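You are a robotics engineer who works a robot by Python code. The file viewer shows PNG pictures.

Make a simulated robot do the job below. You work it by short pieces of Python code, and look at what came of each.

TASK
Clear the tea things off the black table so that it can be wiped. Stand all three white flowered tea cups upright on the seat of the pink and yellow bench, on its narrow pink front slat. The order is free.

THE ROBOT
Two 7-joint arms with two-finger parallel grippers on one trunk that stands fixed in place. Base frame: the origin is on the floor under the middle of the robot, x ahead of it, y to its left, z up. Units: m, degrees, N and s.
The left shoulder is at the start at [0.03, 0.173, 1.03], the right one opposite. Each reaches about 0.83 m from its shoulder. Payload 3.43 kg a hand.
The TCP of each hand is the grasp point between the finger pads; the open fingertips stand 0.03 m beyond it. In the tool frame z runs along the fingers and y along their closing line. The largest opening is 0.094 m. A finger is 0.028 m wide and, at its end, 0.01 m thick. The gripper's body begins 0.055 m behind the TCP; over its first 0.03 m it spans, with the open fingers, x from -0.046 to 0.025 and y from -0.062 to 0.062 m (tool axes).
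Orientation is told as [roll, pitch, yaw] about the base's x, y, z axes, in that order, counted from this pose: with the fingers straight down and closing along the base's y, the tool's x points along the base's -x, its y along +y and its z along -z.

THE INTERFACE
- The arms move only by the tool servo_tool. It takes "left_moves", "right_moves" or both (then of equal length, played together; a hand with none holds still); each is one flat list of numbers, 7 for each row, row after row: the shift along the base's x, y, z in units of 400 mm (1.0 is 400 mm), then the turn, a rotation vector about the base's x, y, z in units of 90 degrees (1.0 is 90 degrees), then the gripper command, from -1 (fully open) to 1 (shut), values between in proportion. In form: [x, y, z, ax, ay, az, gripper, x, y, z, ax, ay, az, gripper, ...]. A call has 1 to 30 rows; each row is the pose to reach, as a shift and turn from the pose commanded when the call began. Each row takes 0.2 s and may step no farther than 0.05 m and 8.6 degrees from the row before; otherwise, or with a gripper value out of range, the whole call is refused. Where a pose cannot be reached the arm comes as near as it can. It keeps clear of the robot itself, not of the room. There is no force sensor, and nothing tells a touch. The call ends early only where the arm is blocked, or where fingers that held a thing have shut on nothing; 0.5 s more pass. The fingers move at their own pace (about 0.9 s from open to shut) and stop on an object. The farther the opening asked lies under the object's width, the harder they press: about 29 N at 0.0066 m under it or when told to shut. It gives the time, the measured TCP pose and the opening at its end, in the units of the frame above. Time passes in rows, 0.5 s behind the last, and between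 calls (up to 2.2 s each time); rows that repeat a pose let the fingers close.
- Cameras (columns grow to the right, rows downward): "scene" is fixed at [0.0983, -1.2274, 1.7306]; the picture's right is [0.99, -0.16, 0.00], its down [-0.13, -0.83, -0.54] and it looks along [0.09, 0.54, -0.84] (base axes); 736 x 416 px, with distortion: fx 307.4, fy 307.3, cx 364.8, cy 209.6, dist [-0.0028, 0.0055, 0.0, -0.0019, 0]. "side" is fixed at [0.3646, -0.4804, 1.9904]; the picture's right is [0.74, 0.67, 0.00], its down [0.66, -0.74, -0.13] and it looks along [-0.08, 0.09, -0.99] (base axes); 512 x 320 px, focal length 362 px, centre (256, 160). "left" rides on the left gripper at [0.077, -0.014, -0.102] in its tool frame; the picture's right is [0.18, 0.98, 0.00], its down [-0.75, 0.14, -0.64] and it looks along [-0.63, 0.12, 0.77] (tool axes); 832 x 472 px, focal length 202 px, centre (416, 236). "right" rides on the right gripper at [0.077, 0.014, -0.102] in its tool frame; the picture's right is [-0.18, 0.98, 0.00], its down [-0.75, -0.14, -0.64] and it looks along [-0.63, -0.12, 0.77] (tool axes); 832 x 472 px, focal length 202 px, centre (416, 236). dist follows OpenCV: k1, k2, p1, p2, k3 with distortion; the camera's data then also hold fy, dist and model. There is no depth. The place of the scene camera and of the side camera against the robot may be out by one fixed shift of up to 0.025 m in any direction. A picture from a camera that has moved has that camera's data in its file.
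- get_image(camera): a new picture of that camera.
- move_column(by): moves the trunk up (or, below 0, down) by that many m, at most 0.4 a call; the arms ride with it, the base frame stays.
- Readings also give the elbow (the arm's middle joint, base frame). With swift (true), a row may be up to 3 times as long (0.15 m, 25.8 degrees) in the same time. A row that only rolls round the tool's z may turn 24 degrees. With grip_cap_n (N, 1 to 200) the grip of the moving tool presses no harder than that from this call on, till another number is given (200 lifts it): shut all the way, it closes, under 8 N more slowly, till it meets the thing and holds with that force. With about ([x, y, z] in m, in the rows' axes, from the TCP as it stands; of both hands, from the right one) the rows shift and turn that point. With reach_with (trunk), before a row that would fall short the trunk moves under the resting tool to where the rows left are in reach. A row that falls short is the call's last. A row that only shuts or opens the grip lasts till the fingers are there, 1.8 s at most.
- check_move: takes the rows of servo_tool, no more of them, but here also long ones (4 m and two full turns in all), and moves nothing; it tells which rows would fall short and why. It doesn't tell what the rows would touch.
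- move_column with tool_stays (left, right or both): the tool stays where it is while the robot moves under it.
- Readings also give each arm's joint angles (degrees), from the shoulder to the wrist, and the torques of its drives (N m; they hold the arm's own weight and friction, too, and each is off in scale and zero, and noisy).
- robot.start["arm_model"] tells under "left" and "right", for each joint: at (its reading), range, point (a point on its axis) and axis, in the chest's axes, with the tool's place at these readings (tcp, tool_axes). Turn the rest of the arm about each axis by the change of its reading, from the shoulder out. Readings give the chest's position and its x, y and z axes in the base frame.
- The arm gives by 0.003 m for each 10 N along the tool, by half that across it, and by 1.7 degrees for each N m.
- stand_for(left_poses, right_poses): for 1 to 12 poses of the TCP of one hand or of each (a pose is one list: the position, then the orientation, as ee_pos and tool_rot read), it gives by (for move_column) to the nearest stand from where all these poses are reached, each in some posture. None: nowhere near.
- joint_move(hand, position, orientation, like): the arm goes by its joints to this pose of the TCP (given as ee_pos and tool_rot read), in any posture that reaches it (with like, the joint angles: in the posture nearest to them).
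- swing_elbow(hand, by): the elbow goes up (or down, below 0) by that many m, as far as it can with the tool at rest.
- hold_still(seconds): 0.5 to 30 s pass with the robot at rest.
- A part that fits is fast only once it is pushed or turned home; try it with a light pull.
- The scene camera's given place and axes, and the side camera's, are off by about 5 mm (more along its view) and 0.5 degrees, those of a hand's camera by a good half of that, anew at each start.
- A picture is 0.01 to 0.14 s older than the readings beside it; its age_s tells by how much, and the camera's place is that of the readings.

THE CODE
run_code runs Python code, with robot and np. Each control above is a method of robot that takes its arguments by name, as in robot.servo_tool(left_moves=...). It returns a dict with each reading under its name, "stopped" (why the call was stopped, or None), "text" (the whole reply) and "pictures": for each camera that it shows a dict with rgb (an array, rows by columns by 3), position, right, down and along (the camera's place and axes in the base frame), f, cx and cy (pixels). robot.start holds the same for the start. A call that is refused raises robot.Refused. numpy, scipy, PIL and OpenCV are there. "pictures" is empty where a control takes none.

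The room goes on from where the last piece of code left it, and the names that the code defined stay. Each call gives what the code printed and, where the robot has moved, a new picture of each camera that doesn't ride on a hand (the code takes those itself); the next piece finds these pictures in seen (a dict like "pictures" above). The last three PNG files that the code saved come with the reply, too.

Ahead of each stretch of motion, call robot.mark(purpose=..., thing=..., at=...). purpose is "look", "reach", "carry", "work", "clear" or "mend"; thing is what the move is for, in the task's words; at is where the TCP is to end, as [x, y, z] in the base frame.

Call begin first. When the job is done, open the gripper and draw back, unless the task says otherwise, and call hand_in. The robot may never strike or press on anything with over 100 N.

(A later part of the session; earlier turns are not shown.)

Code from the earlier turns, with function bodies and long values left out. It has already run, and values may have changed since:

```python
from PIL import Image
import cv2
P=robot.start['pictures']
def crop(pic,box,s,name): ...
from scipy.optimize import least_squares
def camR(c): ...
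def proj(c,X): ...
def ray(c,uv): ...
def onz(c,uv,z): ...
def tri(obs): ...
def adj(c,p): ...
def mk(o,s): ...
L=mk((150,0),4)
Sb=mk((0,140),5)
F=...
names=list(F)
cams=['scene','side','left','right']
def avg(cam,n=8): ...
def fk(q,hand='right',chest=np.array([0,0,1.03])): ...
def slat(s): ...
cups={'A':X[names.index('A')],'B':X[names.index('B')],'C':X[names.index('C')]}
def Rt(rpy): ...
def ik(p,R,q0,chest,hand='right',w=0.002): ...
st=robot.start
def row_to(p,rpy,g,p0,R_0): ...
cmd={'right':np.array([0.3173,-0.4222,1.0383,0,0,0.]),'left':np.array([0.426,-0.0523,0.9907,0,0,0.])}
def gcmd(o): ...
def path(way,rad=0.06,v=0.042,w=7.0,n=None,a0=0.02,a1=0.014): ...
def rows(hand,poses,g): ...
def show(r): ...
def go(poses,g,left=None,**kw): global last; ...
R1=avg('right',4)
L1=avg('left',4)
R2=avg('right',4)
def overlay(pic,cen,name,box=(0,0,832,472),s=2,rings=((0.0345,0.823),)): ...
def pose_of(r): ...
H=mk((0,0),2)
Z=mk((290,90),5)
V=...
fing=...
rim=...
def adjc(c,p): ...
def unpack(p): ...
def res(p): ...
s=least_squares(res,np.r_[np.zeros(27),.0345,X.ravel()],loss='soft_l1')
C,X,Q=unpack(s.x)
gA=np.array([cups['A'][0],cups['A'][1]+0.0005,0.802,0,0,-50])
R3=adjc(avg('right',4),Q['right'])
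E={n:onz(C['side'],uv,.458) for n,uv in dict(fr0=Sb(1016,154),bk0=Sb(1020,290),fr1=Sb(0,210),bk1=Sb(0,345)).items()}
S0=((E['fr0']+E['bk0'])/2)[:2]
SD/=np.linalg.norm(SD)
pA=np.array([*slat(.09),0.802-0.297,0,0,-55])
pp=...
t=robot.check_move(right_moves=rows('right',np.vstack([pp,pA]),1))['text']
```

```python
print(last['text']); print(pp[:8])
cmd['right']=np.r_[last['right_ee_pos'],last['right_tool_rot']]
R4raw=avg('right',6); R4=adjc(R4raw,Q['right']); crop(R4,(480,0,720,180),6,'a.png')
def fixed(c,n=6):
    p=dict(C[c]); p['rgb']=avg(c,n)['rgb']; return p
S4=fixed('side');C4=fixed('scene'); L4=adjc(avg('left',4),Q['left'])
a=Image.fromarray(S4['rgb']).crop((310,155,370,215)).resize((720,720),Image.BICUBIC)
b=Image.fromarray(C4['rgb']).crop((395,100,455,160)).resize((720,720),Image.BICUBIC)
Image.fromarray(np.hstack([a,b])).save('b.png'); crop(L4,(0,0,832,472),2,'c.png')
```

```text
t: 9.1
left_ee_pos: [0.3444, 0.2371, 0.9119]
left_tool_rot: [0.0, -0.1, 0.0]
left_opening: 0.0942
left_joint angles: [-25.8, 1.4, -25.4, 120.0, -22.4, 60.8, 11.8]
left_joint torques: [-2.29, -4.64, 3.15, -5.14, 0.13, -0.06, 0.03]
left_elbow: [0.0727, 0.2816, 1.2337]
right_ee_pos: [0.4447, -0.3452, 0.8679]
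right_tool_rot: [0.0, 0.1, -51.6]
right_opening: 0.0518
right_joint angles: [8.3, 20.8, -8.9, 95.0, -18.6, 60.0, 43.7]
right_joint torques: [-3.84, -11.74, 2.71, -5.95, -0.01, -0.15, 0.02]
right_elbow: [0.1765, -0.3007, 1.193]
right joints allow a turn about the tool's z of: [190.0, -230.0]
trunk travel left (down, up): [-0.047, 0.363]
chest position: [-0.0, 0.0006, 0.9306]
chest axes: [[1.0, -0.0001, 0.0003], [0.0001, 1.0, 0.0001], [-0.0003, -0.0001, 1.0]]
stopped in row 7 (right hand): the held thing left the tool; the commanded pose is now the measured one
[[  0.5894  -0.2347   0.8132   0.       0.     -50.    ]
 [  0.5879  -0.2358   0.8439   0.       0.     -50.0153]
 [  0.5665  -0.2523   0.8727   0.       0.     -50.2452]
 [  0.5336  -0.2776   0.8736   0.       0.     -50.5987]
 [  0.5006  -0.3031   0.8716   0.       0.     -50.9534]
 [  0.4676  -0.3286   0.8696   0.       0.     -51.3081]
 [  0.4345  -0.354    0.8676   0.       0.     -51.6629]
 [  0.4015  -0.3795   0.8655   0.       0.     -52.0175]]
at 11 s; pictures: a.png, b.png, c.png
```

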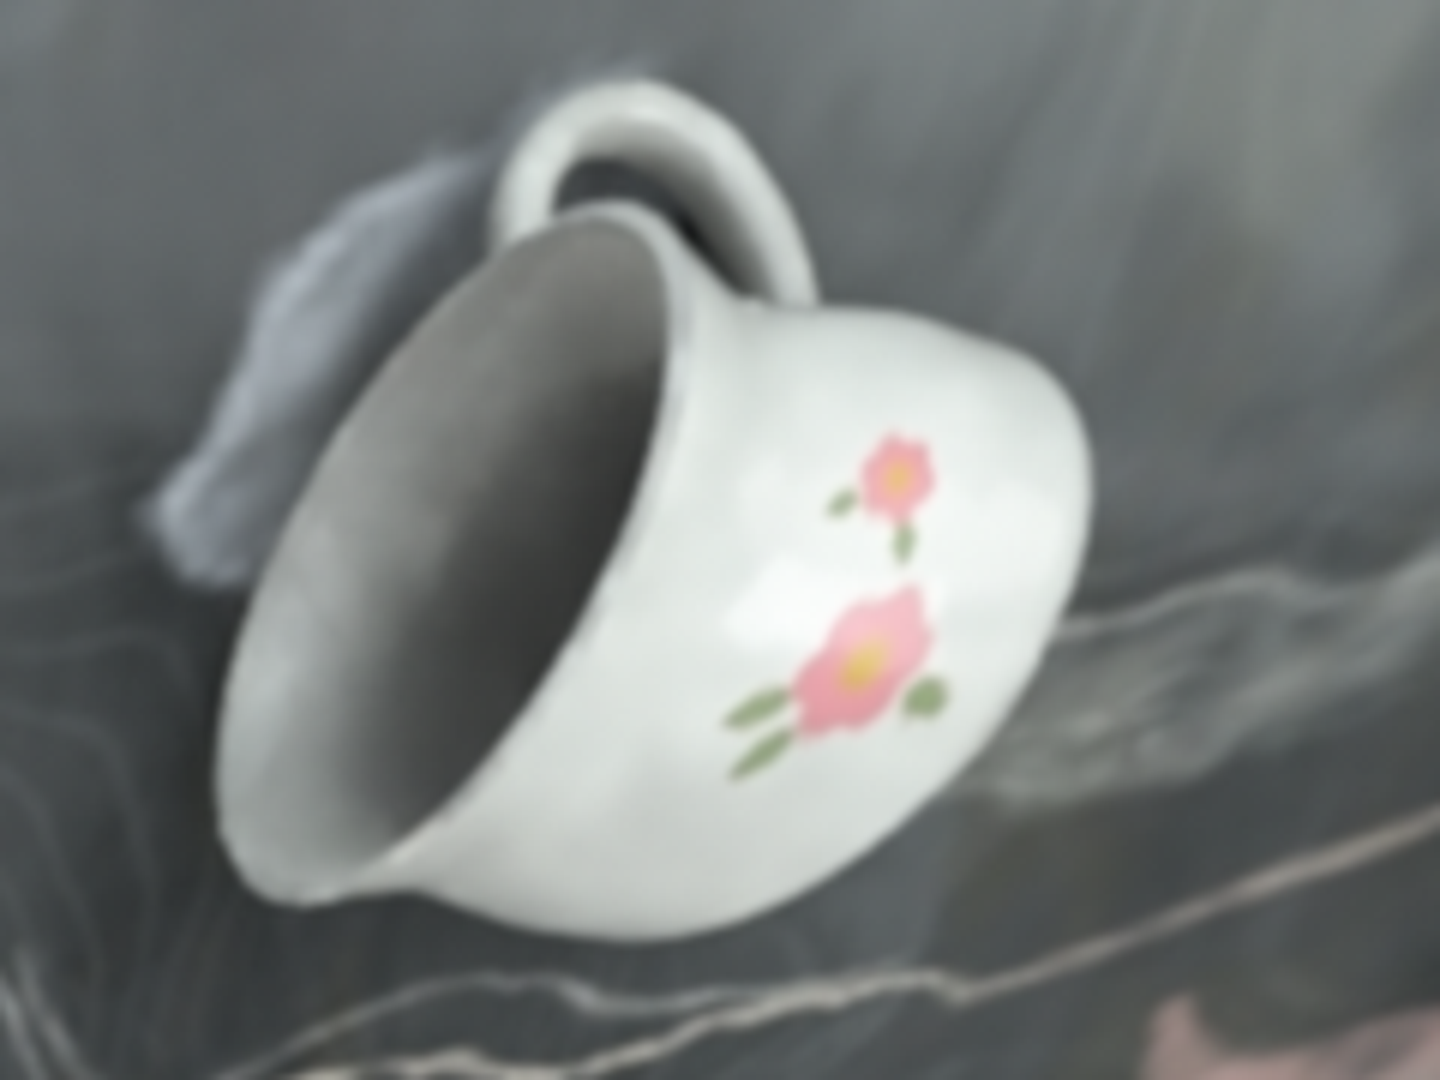

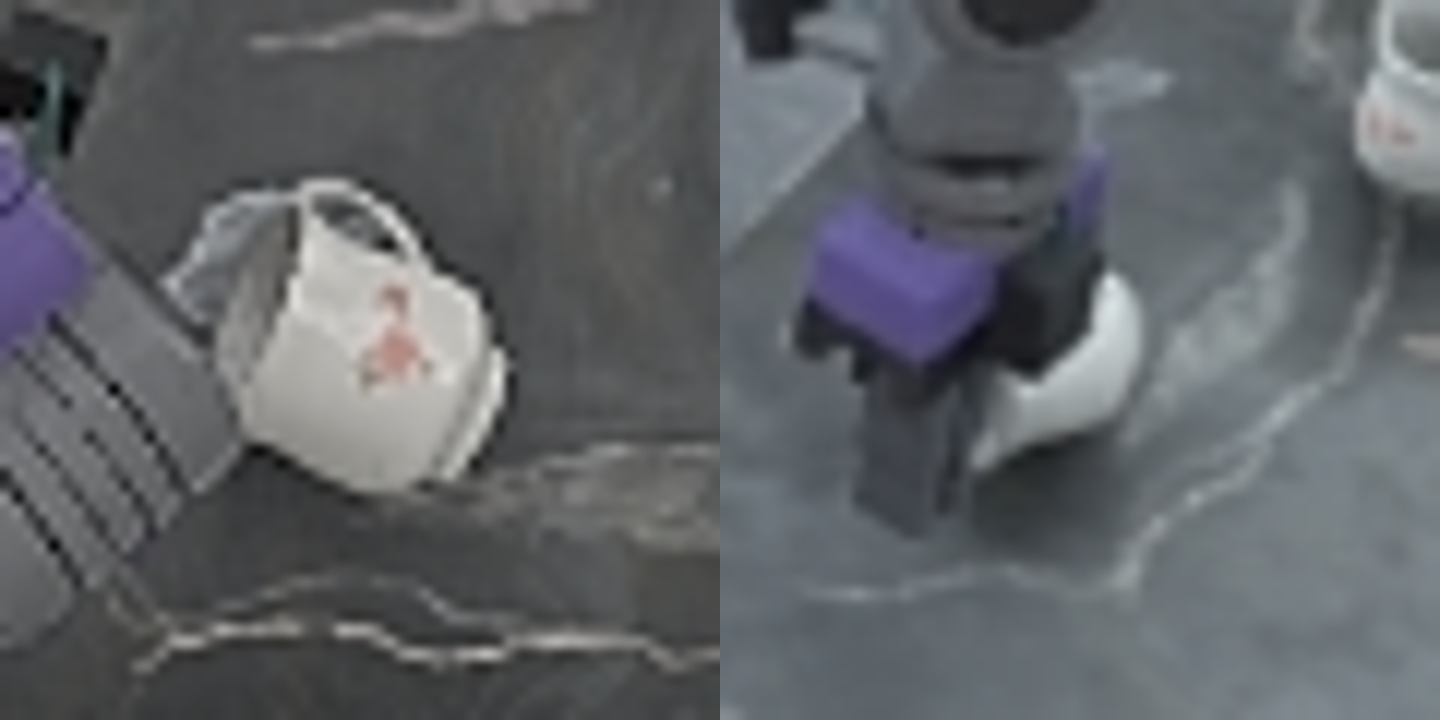

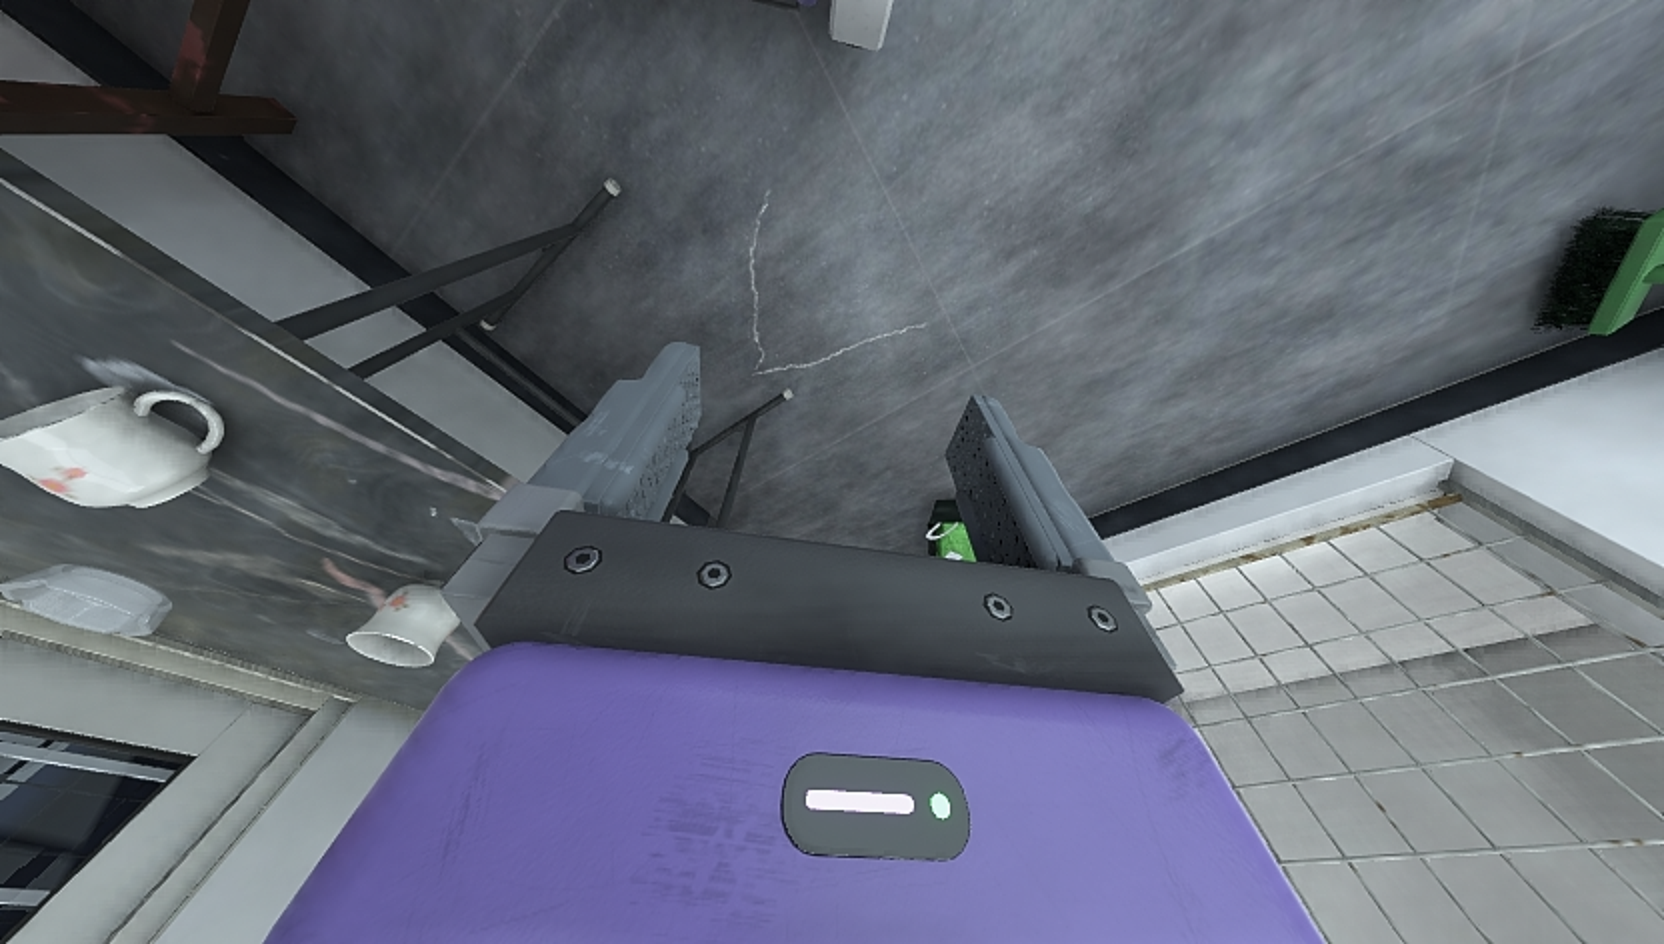

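```python
from scipy.interpolate import PchipInterpolator
K=mk((480,0),6); S5=mk((310,155),12)
rimL=[K(*u) for u in ((610,200),(670,235),(690,330),(665,470),(600,615),(500,752),(300,906),(230,850),(216,770),(250,595),(330,440),(430,310),(520,235))]
silL=[(R4,K(*u)) for u in ((720,285),(850,308),(920,318),(1020,350),(1075,405),(1092,490),(1060,630),(960,775),(800,895),(640,940),(520,925),(420,892))]+\
     [(S4,S5(*u)) for u in ((300,468),(385,492),(460,482),(505,385),(508,352),(472,290))]+[(L4,H(*u)) for u in ((30,481),(100,506),(145,507),(205,482))]
silB=[(R3,H(*u)) for u in ((1240,382),(1252,335),(1330,268),(1400,240),(1460,232),(1540,241),(1620,262),(1260,420),(1335,462),(1365,485))]
rimB=[H(*u) for u in ((1376,497),(1420,527),(1560,513),(1660,480),(1655,295),(1500,360))]
hs=np.array([0,.005,.010,.018,.027,.037,.047,.056,.0665])
def sd(c,uv,o,ax,rs):
    d=ray(c,uv); t0=(o+ax*.03-c['position'])@d; pts=c['position']+np.outer(t0+np.linspace(-.06,.06,241),d)-o
    h=pts@ax; r=np.linalg.norm(pts-np.outer(h,ax),axis=1); f=PchipInterpolator(hs,rs); hc=np.clip(h,0,hs[-1])
    return np.max([(r-f(hc))/np.sqrt(1+f(hc,1)**2),-h,h-hs[-1]],0).min()
def rimres(c,uv,o,ax,r):
    d=ray(c,uv); cen=o+ax*(hs[-1]-.0005); p=c['position']+d*((cen-c['position'])@ax)/(d@ax); return np.linalg.norm(p-cen)-r
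def axis(a,e): return np.array([np.cos(a)*np.cos(e),np.sin(a)*np.cos(e),np.sin(e)])
r0=np.array([.021,.022,.028,.0325,.0335,.033,.031,.031,.035]); up=np.array([0,0,1.])
def f(p):
    o=p[:3];ax=axis(*p[3:5]);rs=p[5:14];ob=p[14:17]
    r=[rimres(R4,u,o,ax,rs[-1]) for u in rimL]+[sd(c,u,o,ax,rs)*(1 if c is R4 else .3) for c,u in silL]
    r+=[rimres(R3,u,ob,up,rs[-1]) for u in rimB]+[sd(c,u,ob,up,rs) for c,u in silB]
    return np.r_[r,(rs-r0)*.1,(rs[-1]-.035)*2,(ob-np.r_[cups['B'][:2],.755])*.5]*1000
s2=least_squares(f,np.r_[.56,-.23,.79,np.radians(200),0,r0,cups['B'][:2],.755],loss='soft_l1',diff_step=1e-4,x_scale=.01)
oL=s2.x[:3];axL=axis(*s2.x[3:5]);rs=s2.x[5:14]; print(oL,np.degrees(s2.x[3:5]),rs,s2.x[14:],s2.fun.round(1))
hp=tri([(R4,K(630,100)),(S4,S5(345,188))]); print('handle',hp,(hp-oL)@axL)
def drawcup(pic,objs,name,box=(0,0,832,472),s=2):
    im=np.array(Image.fromarray(pic['rgb']).crop(box).resize(((box[2]-box[0])*s,(box[3]-box[1])*s),Image.BICUBIC)); a=np.linspace(0,2*np.pi,48,endpoint=False)
    for o,ax in objs:
        u=np.cross(ax,[.3,.9,.1]);u/=np.linalg.norm(u);v=np.cross(ax,u)
        for i,col in ((0,(0,0,255)),(4,(0,255,0)),(8,(255,0,0))):
            for w in proj(pic,o+ax*hs[i]+rs[i]*(np.outer(np.cos(a),u)+np.outer(np.sin(a),v))): cv2.circle(im,(int((w[0]-box[0])*s),int((w[1]-box[1])*s)),2,col,-1)
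    Image.fromarray(im).save(name)
drawcup(R4,[(oL,axL)],'a.png',(480,0,720,180),4); drawcup(S4,[(oL,axL)],'b.png',(310,155,370,215),12)
```

```text
[ 0.5609 -0.223   0.7854] [198.0169   2.5828] [0.0224 0.019  0.0296 0.0322 0.0325 0.0317 0.0302 0.0317 0.0353] [ 0.7241 -0.1253  0.757 ] [-0.4 -0.3 -0.   0.4  0.2 -1.2 -0.  -1.2 -0.6  1.4  0.3 -0.5 -0.8  0.2  0.1  0.2  0.4  0.2 -0.2 -0.1 -0.   0.1  0.1  0.1  0.4  0.4 -0.5  0.2 -0.
 -0.1 -0.2  0.7  0.2  0.2  0.2  1.1 -2.2  1.1  4.   1.7  5.7  0.1 -0.1 -0.  -0.1 -0.4 -0.5 -0.3 -0.1 -0.4 -0.2  0.1 -0.3  0.2 -0.  -0.1 -0.1 -0.1
  0.1  0.   0.6 -0.8  0.1  1. ]
handle [ 0.4975 -0.1923  0.759 ] 0.049558774499597245
at 11 s; pictures: a.png, b.png
```

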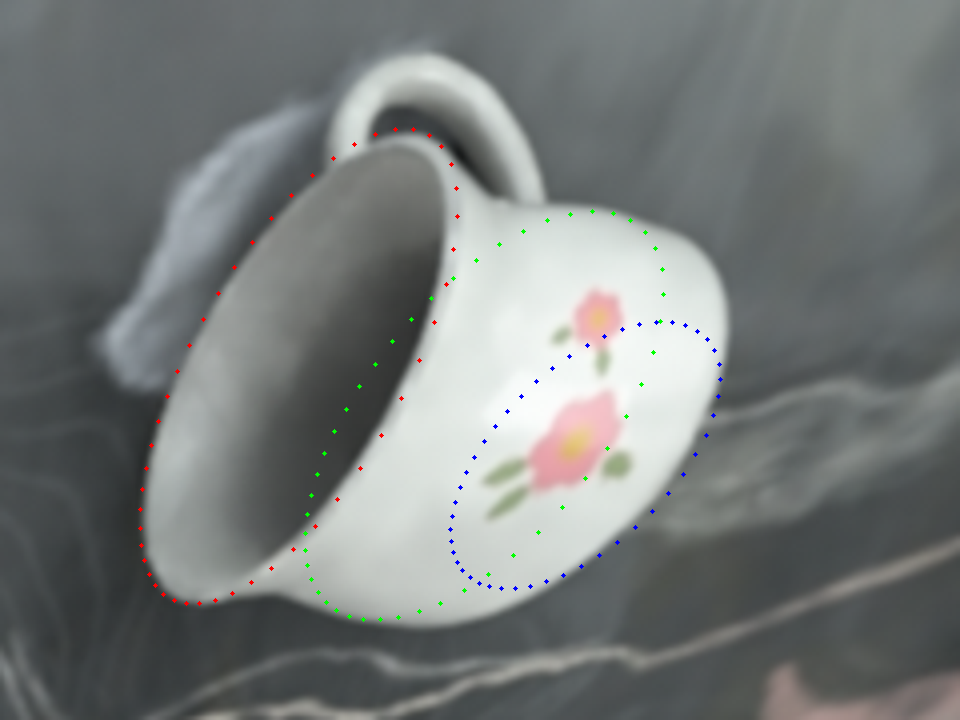

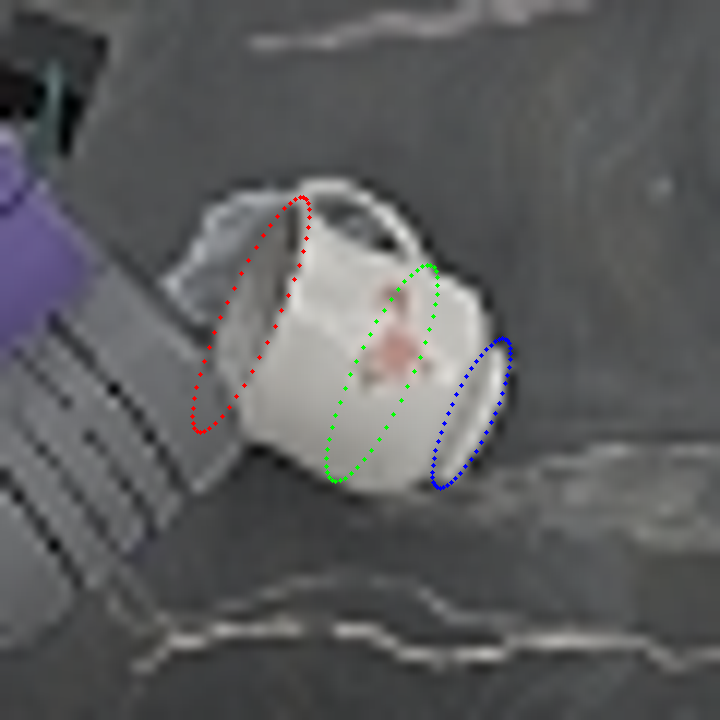

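```python
rpy=[0,-45,18]; belly=oL+axL*0.025; belly[2]=0.7872
gL=np.r_[belly-Rt(rpy)@np.array([-0.001,0,0.019]),rpy]; print(gL)
preL=gL+[-.04,-.013,.072,0,0,0]
pA=np.array([*slat(.08),0.5,0,42,30])
chk=np.array([preL,gL,gL+[-.02,-.01,.04,0,0,0],[.46,-.29,.85,0,0,24],[.44,-.30,.85,0,42,30],[.29,-.47,.84,0,42,30],pA+[0,0,.2,0,0,0],pA])
t=robot.check_move(right_moves=rows('right',chk,-1))['text']; print(t)
q=np.array(last['right_joint angles']); ch=np.array([0,0,.93])
for p in chk: q,e=ik(p[:3],Rt(p[3:]),q,ch); print(q.round(),round(e,4))
if t.startswith('every'):
    robot.mark(purpose='mend',thing='tea cup lying on its side',at=[float(x) for x in gL[:3]])
    go(path([cmd['right'],preL]),-1,grip_cap_n=200)
    R5=adjc(avg('right',4),Q['right']); drawcup(R5,[(oL,axL)],'a.png')
```

```text
[  0.5237  -0.2351   0.7999   0.     -45.      18.    ]
every row is in reach
[ 55.  14.  45. 125. -41.   4.  -1.] 0.0
[  64.   44.   63.  120. -112.   26.   55.] 0.0
[ 69.  35.  68. 123. -99.  22.  47.] 0.0
[ 55.  43.  70.  97. -61.  81.   6.] 0.0
[ 26.  51.  40.  74. -57. 115.  -6.] 0.0
[ 54.  28.  36. 102. -61.  94. -22.] 0.0
[ 81.  32.  21. 111. -85.  61. -26.] 0.0
[  78.   64.   14.   90. -100.   58.  -13.] 0.0
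stopped None
t 14.2
right_ee_pos [0.4836, -0.2485, 0.8726]
right_tool_rot [0.0, -45.0, 18.2]
right_opening 0.0932
right_joint angles [51.4, 13.3, 41.0, 125.1, -20.8, 3.2, -20.1]
right_joint torques [-3.45, -9.88, 4.2, -5.32, -0.17, -0.93, 0.12]
right_elbow [0.1107, -0.3377, 1.1945]
chest position [0.0004, 0.0007, 0.9306]
at 14 s; pictures: scene, side, a.png
```

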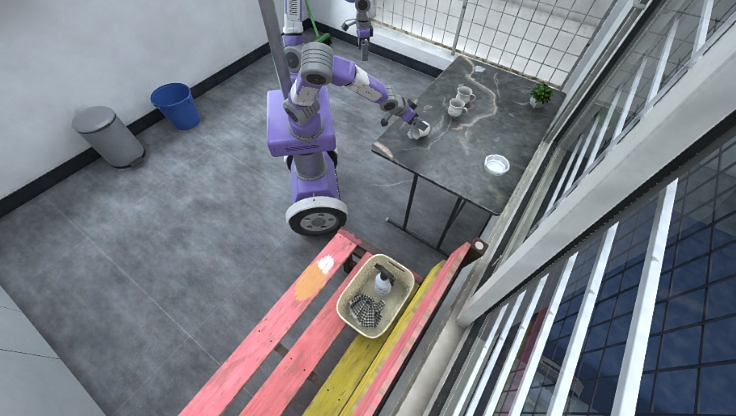

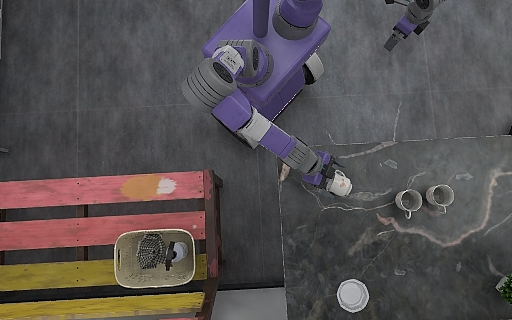

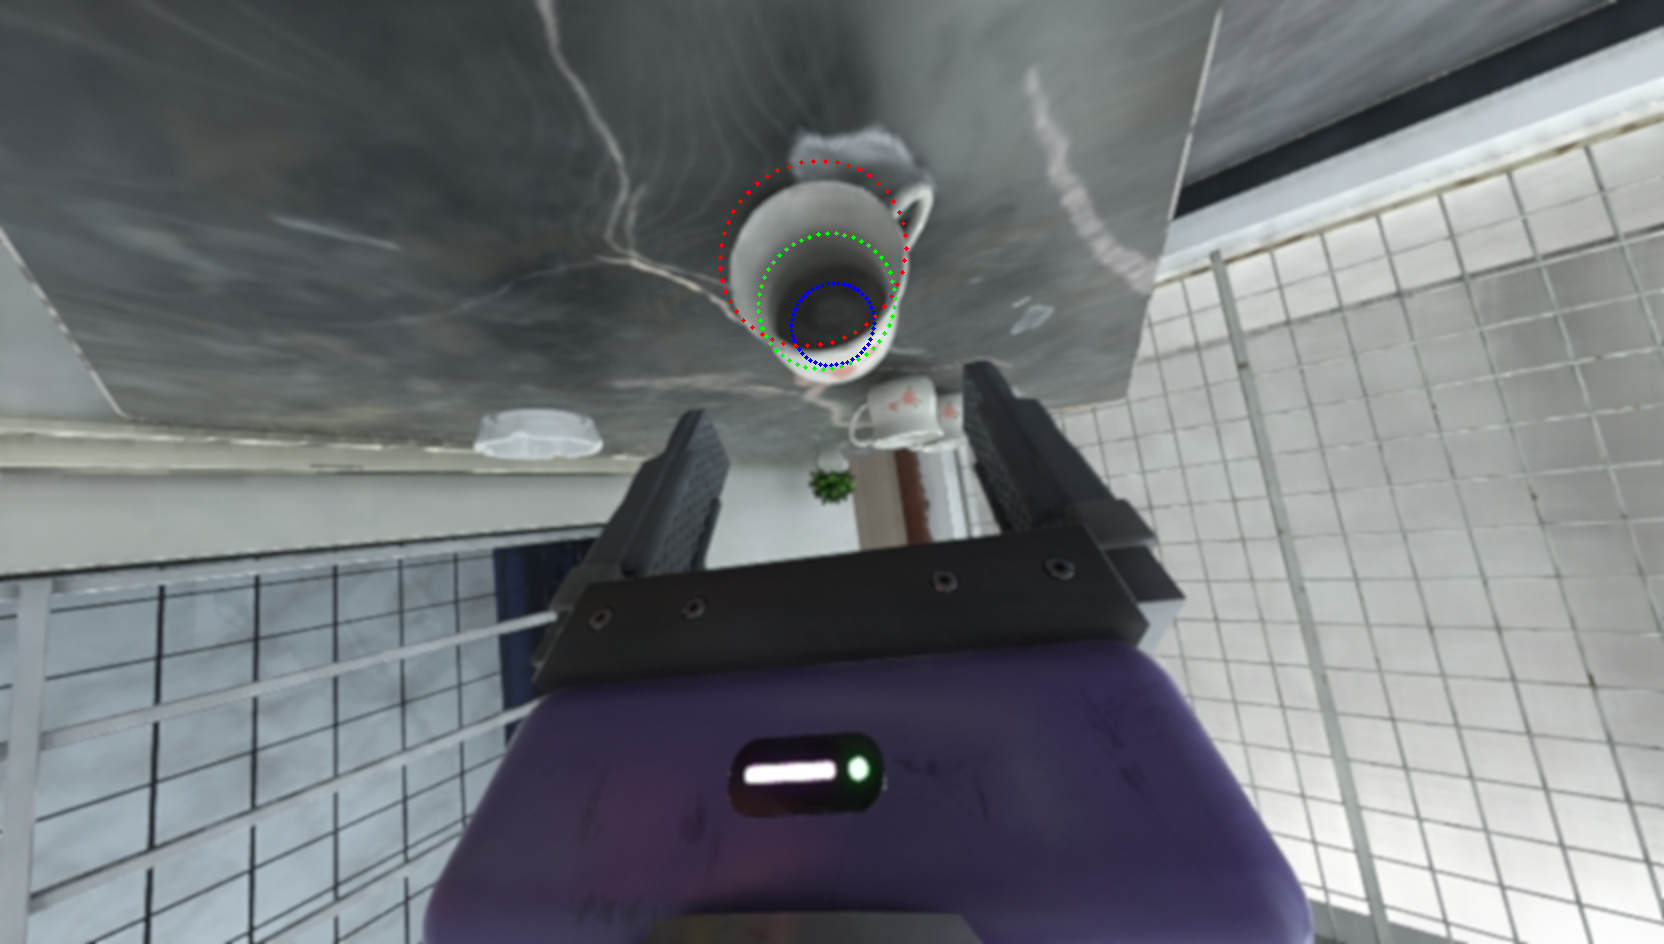

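```python
from scipy.ndimage import map_coordinates, gaussian_filter
R5raw=avg('right',6)
R3raw=adjc(R3,-Q['right'])
raws={'R2':R2,'R3':R3raw,'R4':R4raw,'R5':R5raw,'R1':R1,'R0':P['right']}
gx,gy=np.meshgrid(np.arange(.32,.80,.001),np.arange(-.50,-.02,.001),indexing='ij')
def top(pic,z):
    u=proj(pic,np.c_[gx.ravel(),gy.ravel(),np.full(gx.size,z)]).astype(np.float32)-.5
    return cv2.remap(pic['rgb'],u[:,0].reshape(gx.shape),u[:,1].reshape(gx.shape),cv2.INTER_CUBIC)
T={k:top(adjc(v,Q['right']),.755) for k,v in raws.items()}
ks=list(T); Image.fromarray(np.vstack([np.hstack([T[k] for k in ks[:3]]),np.hstack([T[k] for k in ks[3:]])])).save('a.png')
crop(R5raw,(350,60,500,240),7,'b.png')
```

```text
at 14 s; pictures: a.png, b.png
```

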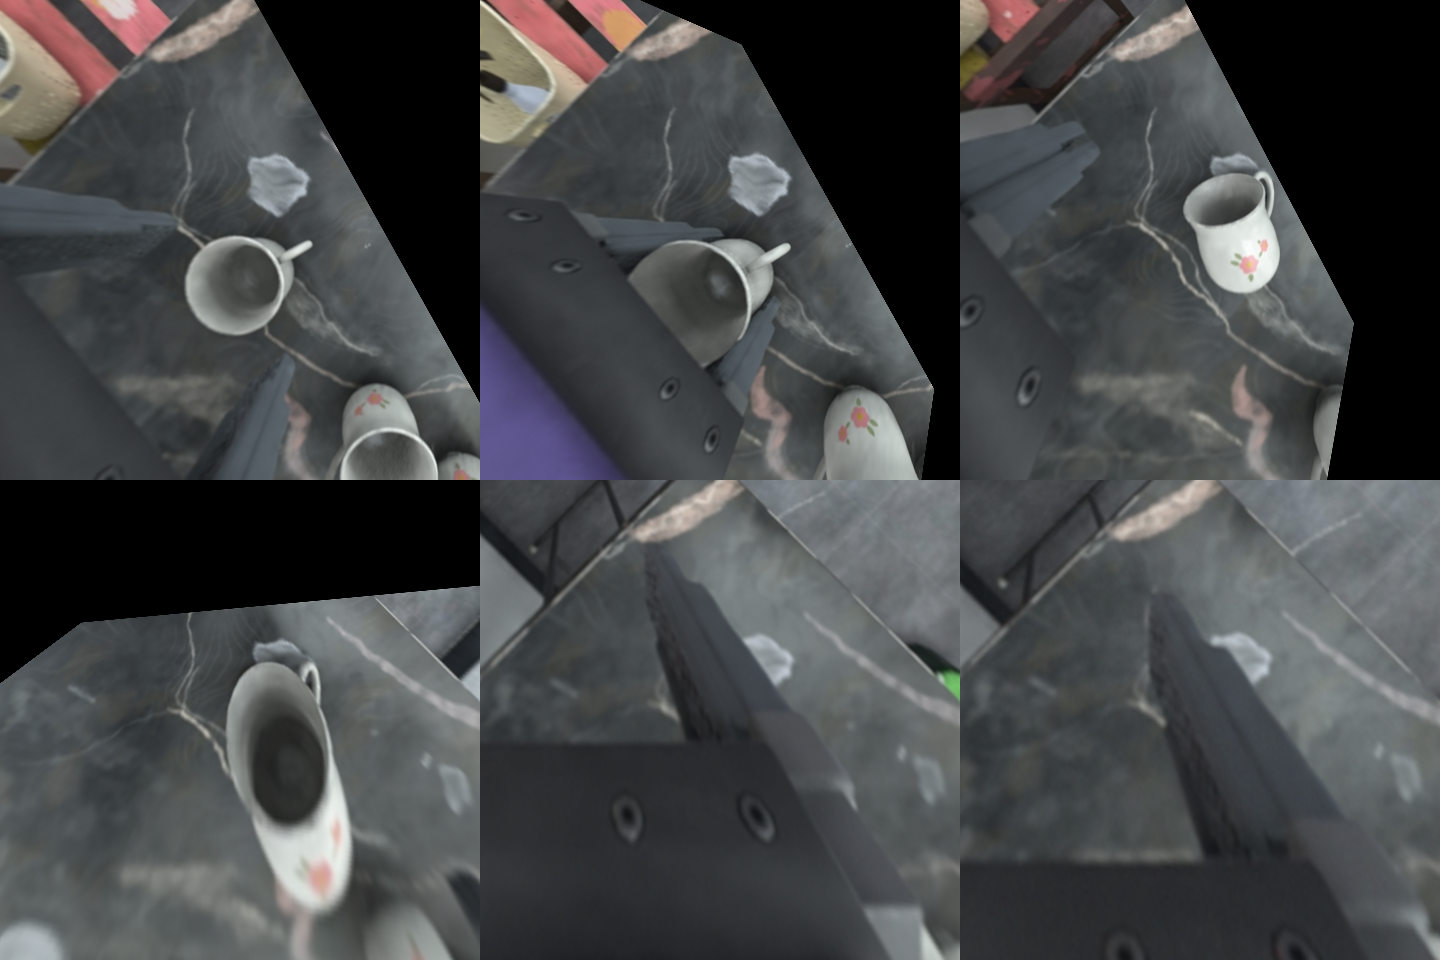

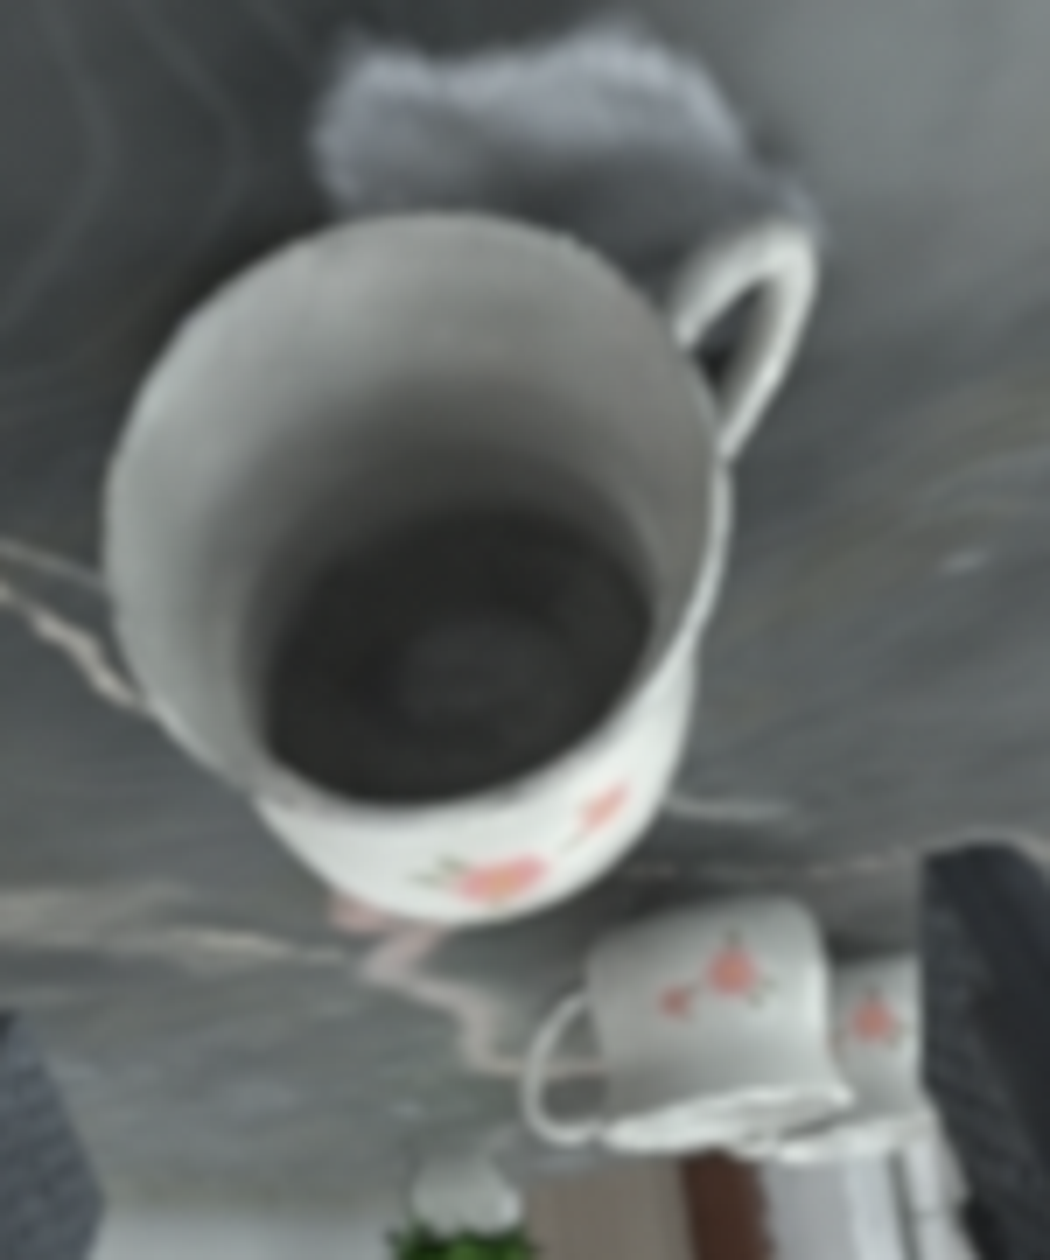

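```python
V.update(R3=(R3raw,'right'),R4=(R4raw,'right'),R5=(R5raw,'right'),L4=(adjc(L4,-Q['left']),'left'))
C,X,Q=unpack(s.x)
TT={k:top(C[k],.757) for k in C}
def hp_(im): g=im.astype(np.float32).mean(2); return gaussian_filter(g,1.5)-gaussian_filter(g,8)
G={k:hp_(v) for k,v in TT.items()}
pat={'pj':((186,208),24,'R4',['R5','left','L1','side']),'pj2':((188,188),20,'R4',['R2','R3','R5','left','L1']),
'pv':((189,122),22,'R4',['R2','R3','left','L1']),'pb':((278,184),36,'R2',['R3','left','side','scene']),
'pp':((286,382),22,'R4',['R3','side','scene']),'ps':((338,142),20,'R1',['right','R5','left','L1','side']),
'pm':((440,285),28,'R1',['right','R5','left','side','scene']),'pc':((190,48),20,'R2',['R3','R4','R1','right','left','side']),'pw':((358,345),22,'R2',['R3','R4','side']),
'pk':((82,206),22,'left',['R5','L1','R1','right']),'pd':((367,245),9,'R2',['R3','left'])}
for n,((cx,cy),h,ref,oth) in pat.items():
    tpl=G[ref][cy-h:cy+h+1,cx-h:cx+h+1]; W3=lambda x,y:np.array([.32+y*.001,-.5+x*.001,.757])
    F[n]={ref:tuple(proj(C[ref],W3(cx,cy))[0])}; out=[]
    for k in oth:
        m=cv2.matchTemplate(G[k][cy-h-12:cy+h+13,cx-h-12:cx+h+13],tpl,cv2.TM_CCOEFF_NORMED); m=cv2.resize(m,None,fx=9,fy=9,interpolation=cv2.INTER_CUBIC)
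        _,mx,_,lo=cv2.minMaxLoc(m); d=(np.array(lo)-4)/9-12; out.append((k,round(mx,2),d.round(1).tolist()))
        if mx>.6: F[n][k]=tuple(proj(C[k],W3(cx+d[0],cy+d[1]))[0])
    print(n,out)
F['s1']['R4']=H(491,248);F['s2']['R4']=H(531,302);F['s3']['R4']=H(590,379)
F['foot']['L4']=H(612,187);F['mark']['L4']=H(434,512)
old=dict(zip(names,X)); names=list(F); tablef=list(pat)+['tip','mark','blc','junc','sb','vend']; slatf=['s1','s2','s3','s4','s5','m1','m2','m3','m4','m5','m6']
X0=np.array([old[n] if n in old else onz(C[list(F[n])[0]],list(F[n].values())[0],.757) for n in names])
hv=[k for k in V if V[k][1] in('left','right')]
K5=mk((350,60),7)
rim5=[K5(*u) for u in ((440,211),(290,247),(170,345),(104,520),(130,670),(230,775),(570,245),(670,335),(720,450),(729,520),(700,630))]
def unpack2(p):
    C,_,Q=unpack(p[:28]); e=p[35:35+6*len(hv)].reshape(-1,6)
    for k,d in zip(hv,e): C[k]=adj(C[k],d)
    return C,p[35+6*len(hv):].reshape(-1,3),Q,e
def res2(p):
    C,X,Q,e=unpack2(p); r=list(p[:3]/0.015); D=dict(zip(names,X)); zt,zs=p[28:30]
    r+=list((e/np.r_[[.0005]*3,[.0015]*3]).ravel())
    for i,c in enumerate(cams):
        q=Q[c]; k=1 if i<2 else .6
        r+=list(q[:3]/(0.005*k))+list(q[3:]/np.radians(.45*k))
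    for c in C:
        ns=[n for n in names if c in F[n]]
        if ns: r+=list(((proj(C[c],np.array([D[n] for n in ns]))-np.array([F[n][c] for n in ns]))/.5).ravel())
    r+=[(D[n][2]-zt)/.0002 for n in tablef]+[(D[n][2]-zs)/.001 for n in slatf]
    for h in fing:
        p0=np.array(st[h+'_ee_pos']);R_=Rt(st[h+'_tool_rot']); c=adjc(P[h],Q[h])
        for x,uv in fing[h]: r+=list((proj(c,p0+R_@np.array(x))[0]-uv)/1.5)
    for n in rim:
        for c,uv in rim[n]: r.append((np.linalg.norm(onz(C[c],uv,D[n][2])-D[n])-p[27])/0.0005)
    r+=[(D[n][2]-D['A'][2])/.0003 for n in 'BC']
    o=p[30:33];ax=axis(*p[33:35])
    r+=[rimres(C['R4'],u,o,ax,p[27])/.0007 for u in rimL]+[rimres(C['R5'],u,o,ax,p[27])/.0004 for u in rim5]
    r.append(((o+ax*.066)[2]-p[27]-zt)/.001)
    return np.array(r)
rim['B']+= [('R3',u) for u in rimB]
s3=least_squares(res2,np.r_[s.x[:28],.757,.459,s2.x[:5],np.zeros(6*len(hv)),X0.ravel()],loss='soft_l1',x_scale=.01,max_nfev=30)
C,X,Q,e=unpack2(s3.x); print(Q,s3.x[27:33],np.degrees(s3.x[33:35]),np.sqrt(np.mean(s3.fun**2)),np.abs(s3.fun).max()); print(e)
for n in 'ABC': cups[n]=X[names.index(n)]; print(cups[n])
```

```text
pj [('R5', 1.0, [1.4, 5.6]), ('left', 1.0, [-0.3, 1.6]), ('L1', 1.0, [0.7, -0.3]), ('side', 0.95, [-1.7, 1.4])]
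pj2 [('R2', 0.99, [-1.4, 2.4]), ('R3', 1.0, [0.3, 1.4]), ('R5', 0.99, [1.6, 5.3]), ('left', 1.0, [-0.3, 1.6]), ('L1', 0.99, [0.8, -0.2])]
pv [('R2', 1.0, [-1.4, 2.1]), ('R3', 1.0, [0.2, 1.4]), ('left', 1.0, [-0.6, 0.7]), ('L1', 1.0, [0.4, -0.6])]
pb [('R3', 0.99, [1.2, -0.6]), ('left', 0.99, [1.7, -0.9]), ('side', 0.97, [0.6, -1.3]), ('scene', 0.94, [-0.8, -2.6])]
pp [('R3', 0.95, [0.6, 1.4]), ('side', 0.98, [-0.2, 2.7]), ('scene', 0.96, [-1.7, 1.6])]
ps [('right', 1.0, [-1.3, -0.8]), ('R5', 0.94, [4.6, 6.3]), ('left', 0.97, [0.4, 0.4]), ('L1', 0.79, [-10.4, -9.7]), ('side', 0.97, [-0.7, 0.6])]
pm [('right', 0.99, [-2.3, -1.7]), ('R5', 0.98, [4.3, 6.4]), ('left', 0.89, [1.3, 0.6]), ('side', 0.85, [0.2, 1.3]), ('scene', 0.95, [-1.6, -0.4])]
pc [('R3', 0.97, [0.6, 0.3]), ('R4', 0.95, [1.4, -1.7]), ('R1', 0.98, [1.7, -2.4]), ('right', 0.98, [0.7, -3.4]), ('left', 0.92, [-0.3, -1.6]), ('side', 0.97, [-0.4, -2.4])]
pw [('R3', 1.0, [0.4, -1.4]), ('R4', 0.93, [-0.7, -3.2]), ('side', 0.98, [0.7, -0.4])]
pk [('R5', 1.0, [1.4, 3.3]), ('L1', 1.0, [1.6, -1.8]), ('R1', 0.96, [1.3, -2.4]), ('right', 0.95, [0.1, -3.4])]
pd [('R3', 0.59, [-12.3, 7.1]), ('left', 0.82, [2.6, -0.9])]
{'scene': array([ 0.0004, -0.0008,  0.003 ,  0.0061, -0.0094, -0.0038]), 'side': array([ 0.0001,  0.0019, -0.004 ,  0.0024,  0.0019, -0.0005]), 'left': array([-0.0004, -0.0007,  0.0041, -0.0009, -0.0062, -0.0054]), 'right': array([ 0.0002, -0.0034, -0.0038,  0.0063, -0.0028, -0.0002])} [ 0.0345  0.7591  0.4668  0.5593 -0.2225  0.7897] [197.6995   3.3234] 1.6408973014096908 21.772545122471342
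[[-0.0001  0.0001 -0.0002  0.0005  0.0004 -0.0001]
 [ 0.0002  0.0002  0.0001  0.0006 -0.0019  0.0003]
 [ 0.0002 -0.0002 -0.0002  0.     -0.     -0.0004]
 [-0.001   0.0003 -0.0002  0.0016  0.0004 -0.0012]
 [ 0.0007  0.0001  0.0006 -0.0004 -0.001   0.0005]
 [ 0.0004  0.0001 -0.0002  0.0002  0.0032 -0.0022]
 [-0.     -0.0005  0.0005 -0.0011 -0.0003  0.0013]
 [-0.001  -0.0001 -0.0002 -0.0011  0.0003  0.0007]
 [-0.     -0.0001  0.0001 -0.0005 -0.0003 -0.0003]]
[ 0.5868 -0.2324  0.8272]
[ 0.72   -0.1242  0.8272]
[ 0.7849 -0.0448  0.8271]
at 14 s; pictures: none, as the robot has not moved
```

```python
F['ps'].pop('L1')
s3=least_squares(res2,s3.x,loss='soft_l1',x_scale=.01,max_nfev=30)
C,X,Q,e=unpack2(s3.x); print(Q,s3.x[27:33],np.degrees(s3.x[33:35]),np.sqrt(np.mean(s3.fun**2)),np.abs(s3.fun).max())
for n in 'ABC': cups[n]=X[names.index(n)]; print(cups[n])
for n,x in zip(names,X):
    w={c:(proj(C[c],x)[0]-uv).round(1) for c,uv in F[n].items() if np.abs(proj(C[c],x)[0]-uv).max()>.9}
    if w: print(n,w)
print(X[names.index('foot')])
oL=s3.x[30:33];axL=axis(*s3.x[33:35]); rs=rs*s3.x[27]/rs[-1]
drawcup(C['R5'],[(oL,axL)]+[(cups[n]-up*.0665,up) for n in 'BC'],'a.png',(350,60,500,240),5); drawcup(C['R4'],[(oL,axL)],'b.png',(480,0,720,180),4)
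```

```text
{'scene': array([ 0.0003, -0.0009,  0.0029,  0.0062, -0.0093, -0.0042]), 'side': array([ 0.0002,  0.0019, -0.0038,  0.0026,  0.0018, -0.001 ]), 'left': array([-0.0005, -0.0007,  0.0039, -0.0011, -0.0053, -0.0054]), 'right': array([ 0.0003, -0.0033, -0.0038,  0.0066, -0.0029,  0.0003])} [ 0.0346  0.759   0.4665  0.5594 -0.2224  0.7897] [197.6896   3.3106] 0.8957342980094302 11.455220394398197
[ 0.5869 -0.2324  0.8272]
[ 0.7202 -0.1242  0.8273]
[ 0.7852 -0.0447  0.8271]
s5 {'R1': array([ 1.2, -0.3])}
ps {'R5': array([-0.2, -0.9])}
pc {'R3': array([-0.1, -1. ])}
[ 0.4346 -0.206   0.0148]
at 14 s; pictures: a.png, b.png
```

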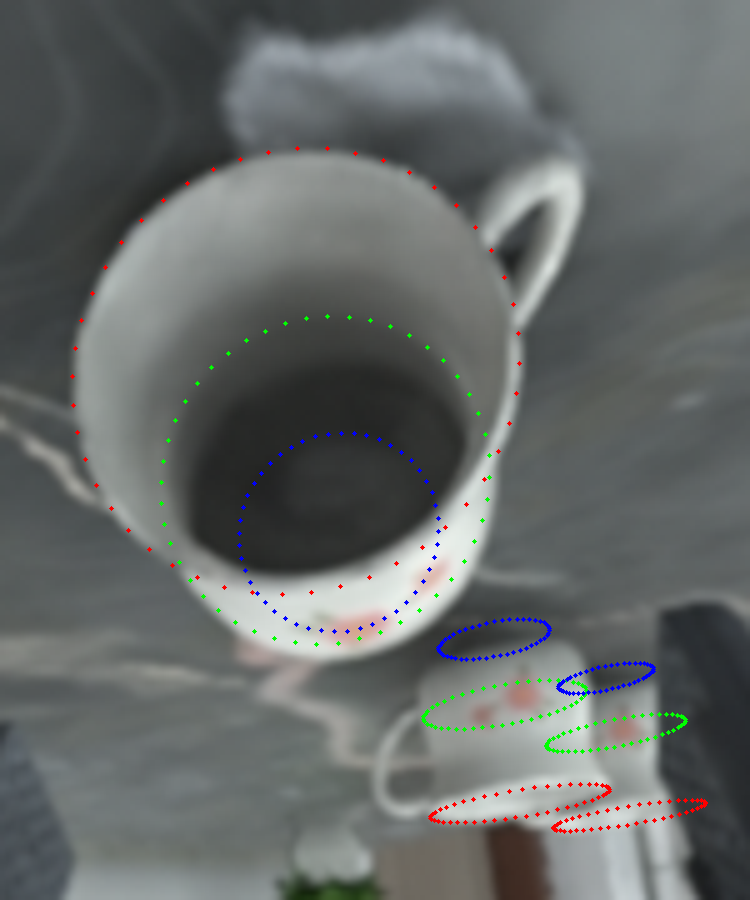

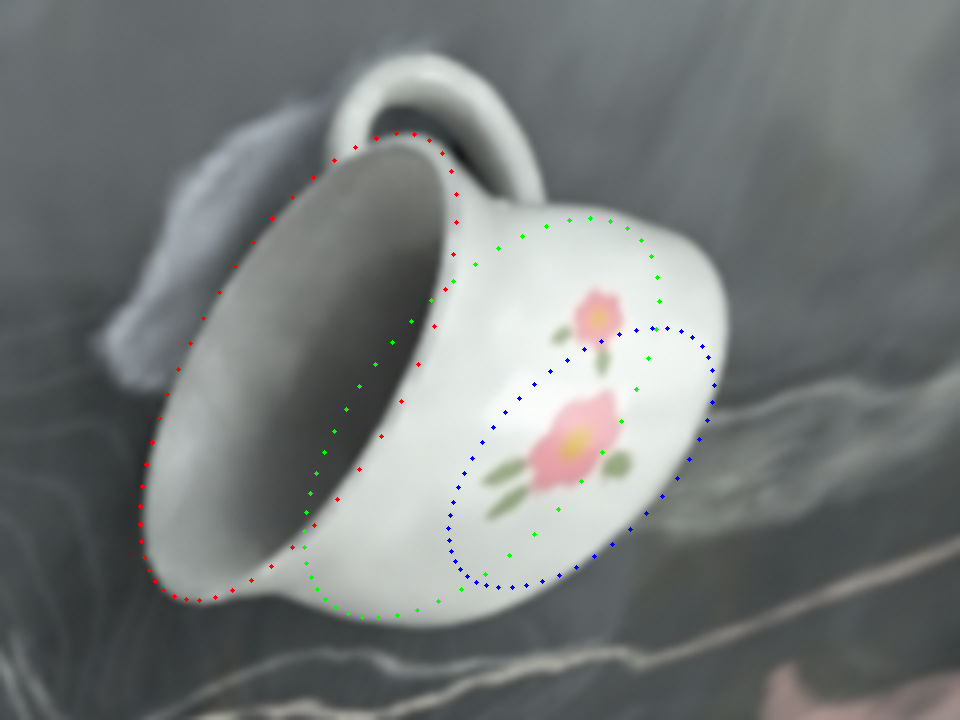

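```python
rpy=[0,-45,17.8]; belly=oL+axL*0.025
gL=np.r_[belly-Rt(rpy)@np.array([0.0,0,0.018]),rpy]; print(belly,gL)
robot.mark(purpose='mend',thing='tea cup lying on its side',at=[float(x) for x in gL[:3]])
pp=path([cmd['right'],gL],a1=0.008); pp=np.vstack([pp,pp[-1]])
go(pp,[-1]*(len(pp)-1)+[1]); gL_r=last
R6=adjc(avg('right',4),Q['right']); drawcup(R6,[(oL,axL)],'a.png',(250,80,600,340),4)
```

```text
[ 0.5356 -0.23    0.7911] [  0.5235  -0.2339   0.8039   0.     -45.      17.8   ]
stopped None
t 17.0
right_ee_pos [0.5221, -0.2334, 0.8045]
right_tool_rot [0.0, -45.0, 18.1]
right_opening 0.064
right_joint angles [26.8, 25.5, 14.4, 120.2, -20.7, -6.9, -20.4]
right_joint torques [-4.3, -12.72, 4.08, -4.49, -0.13, -0.93, 0.07]
right_elbow [0.1866, -0.3338, 1.1678]
chest position [0.0003, 0.0007, 0.9306]
at 17 s; pictures: scene, side, a.png
```

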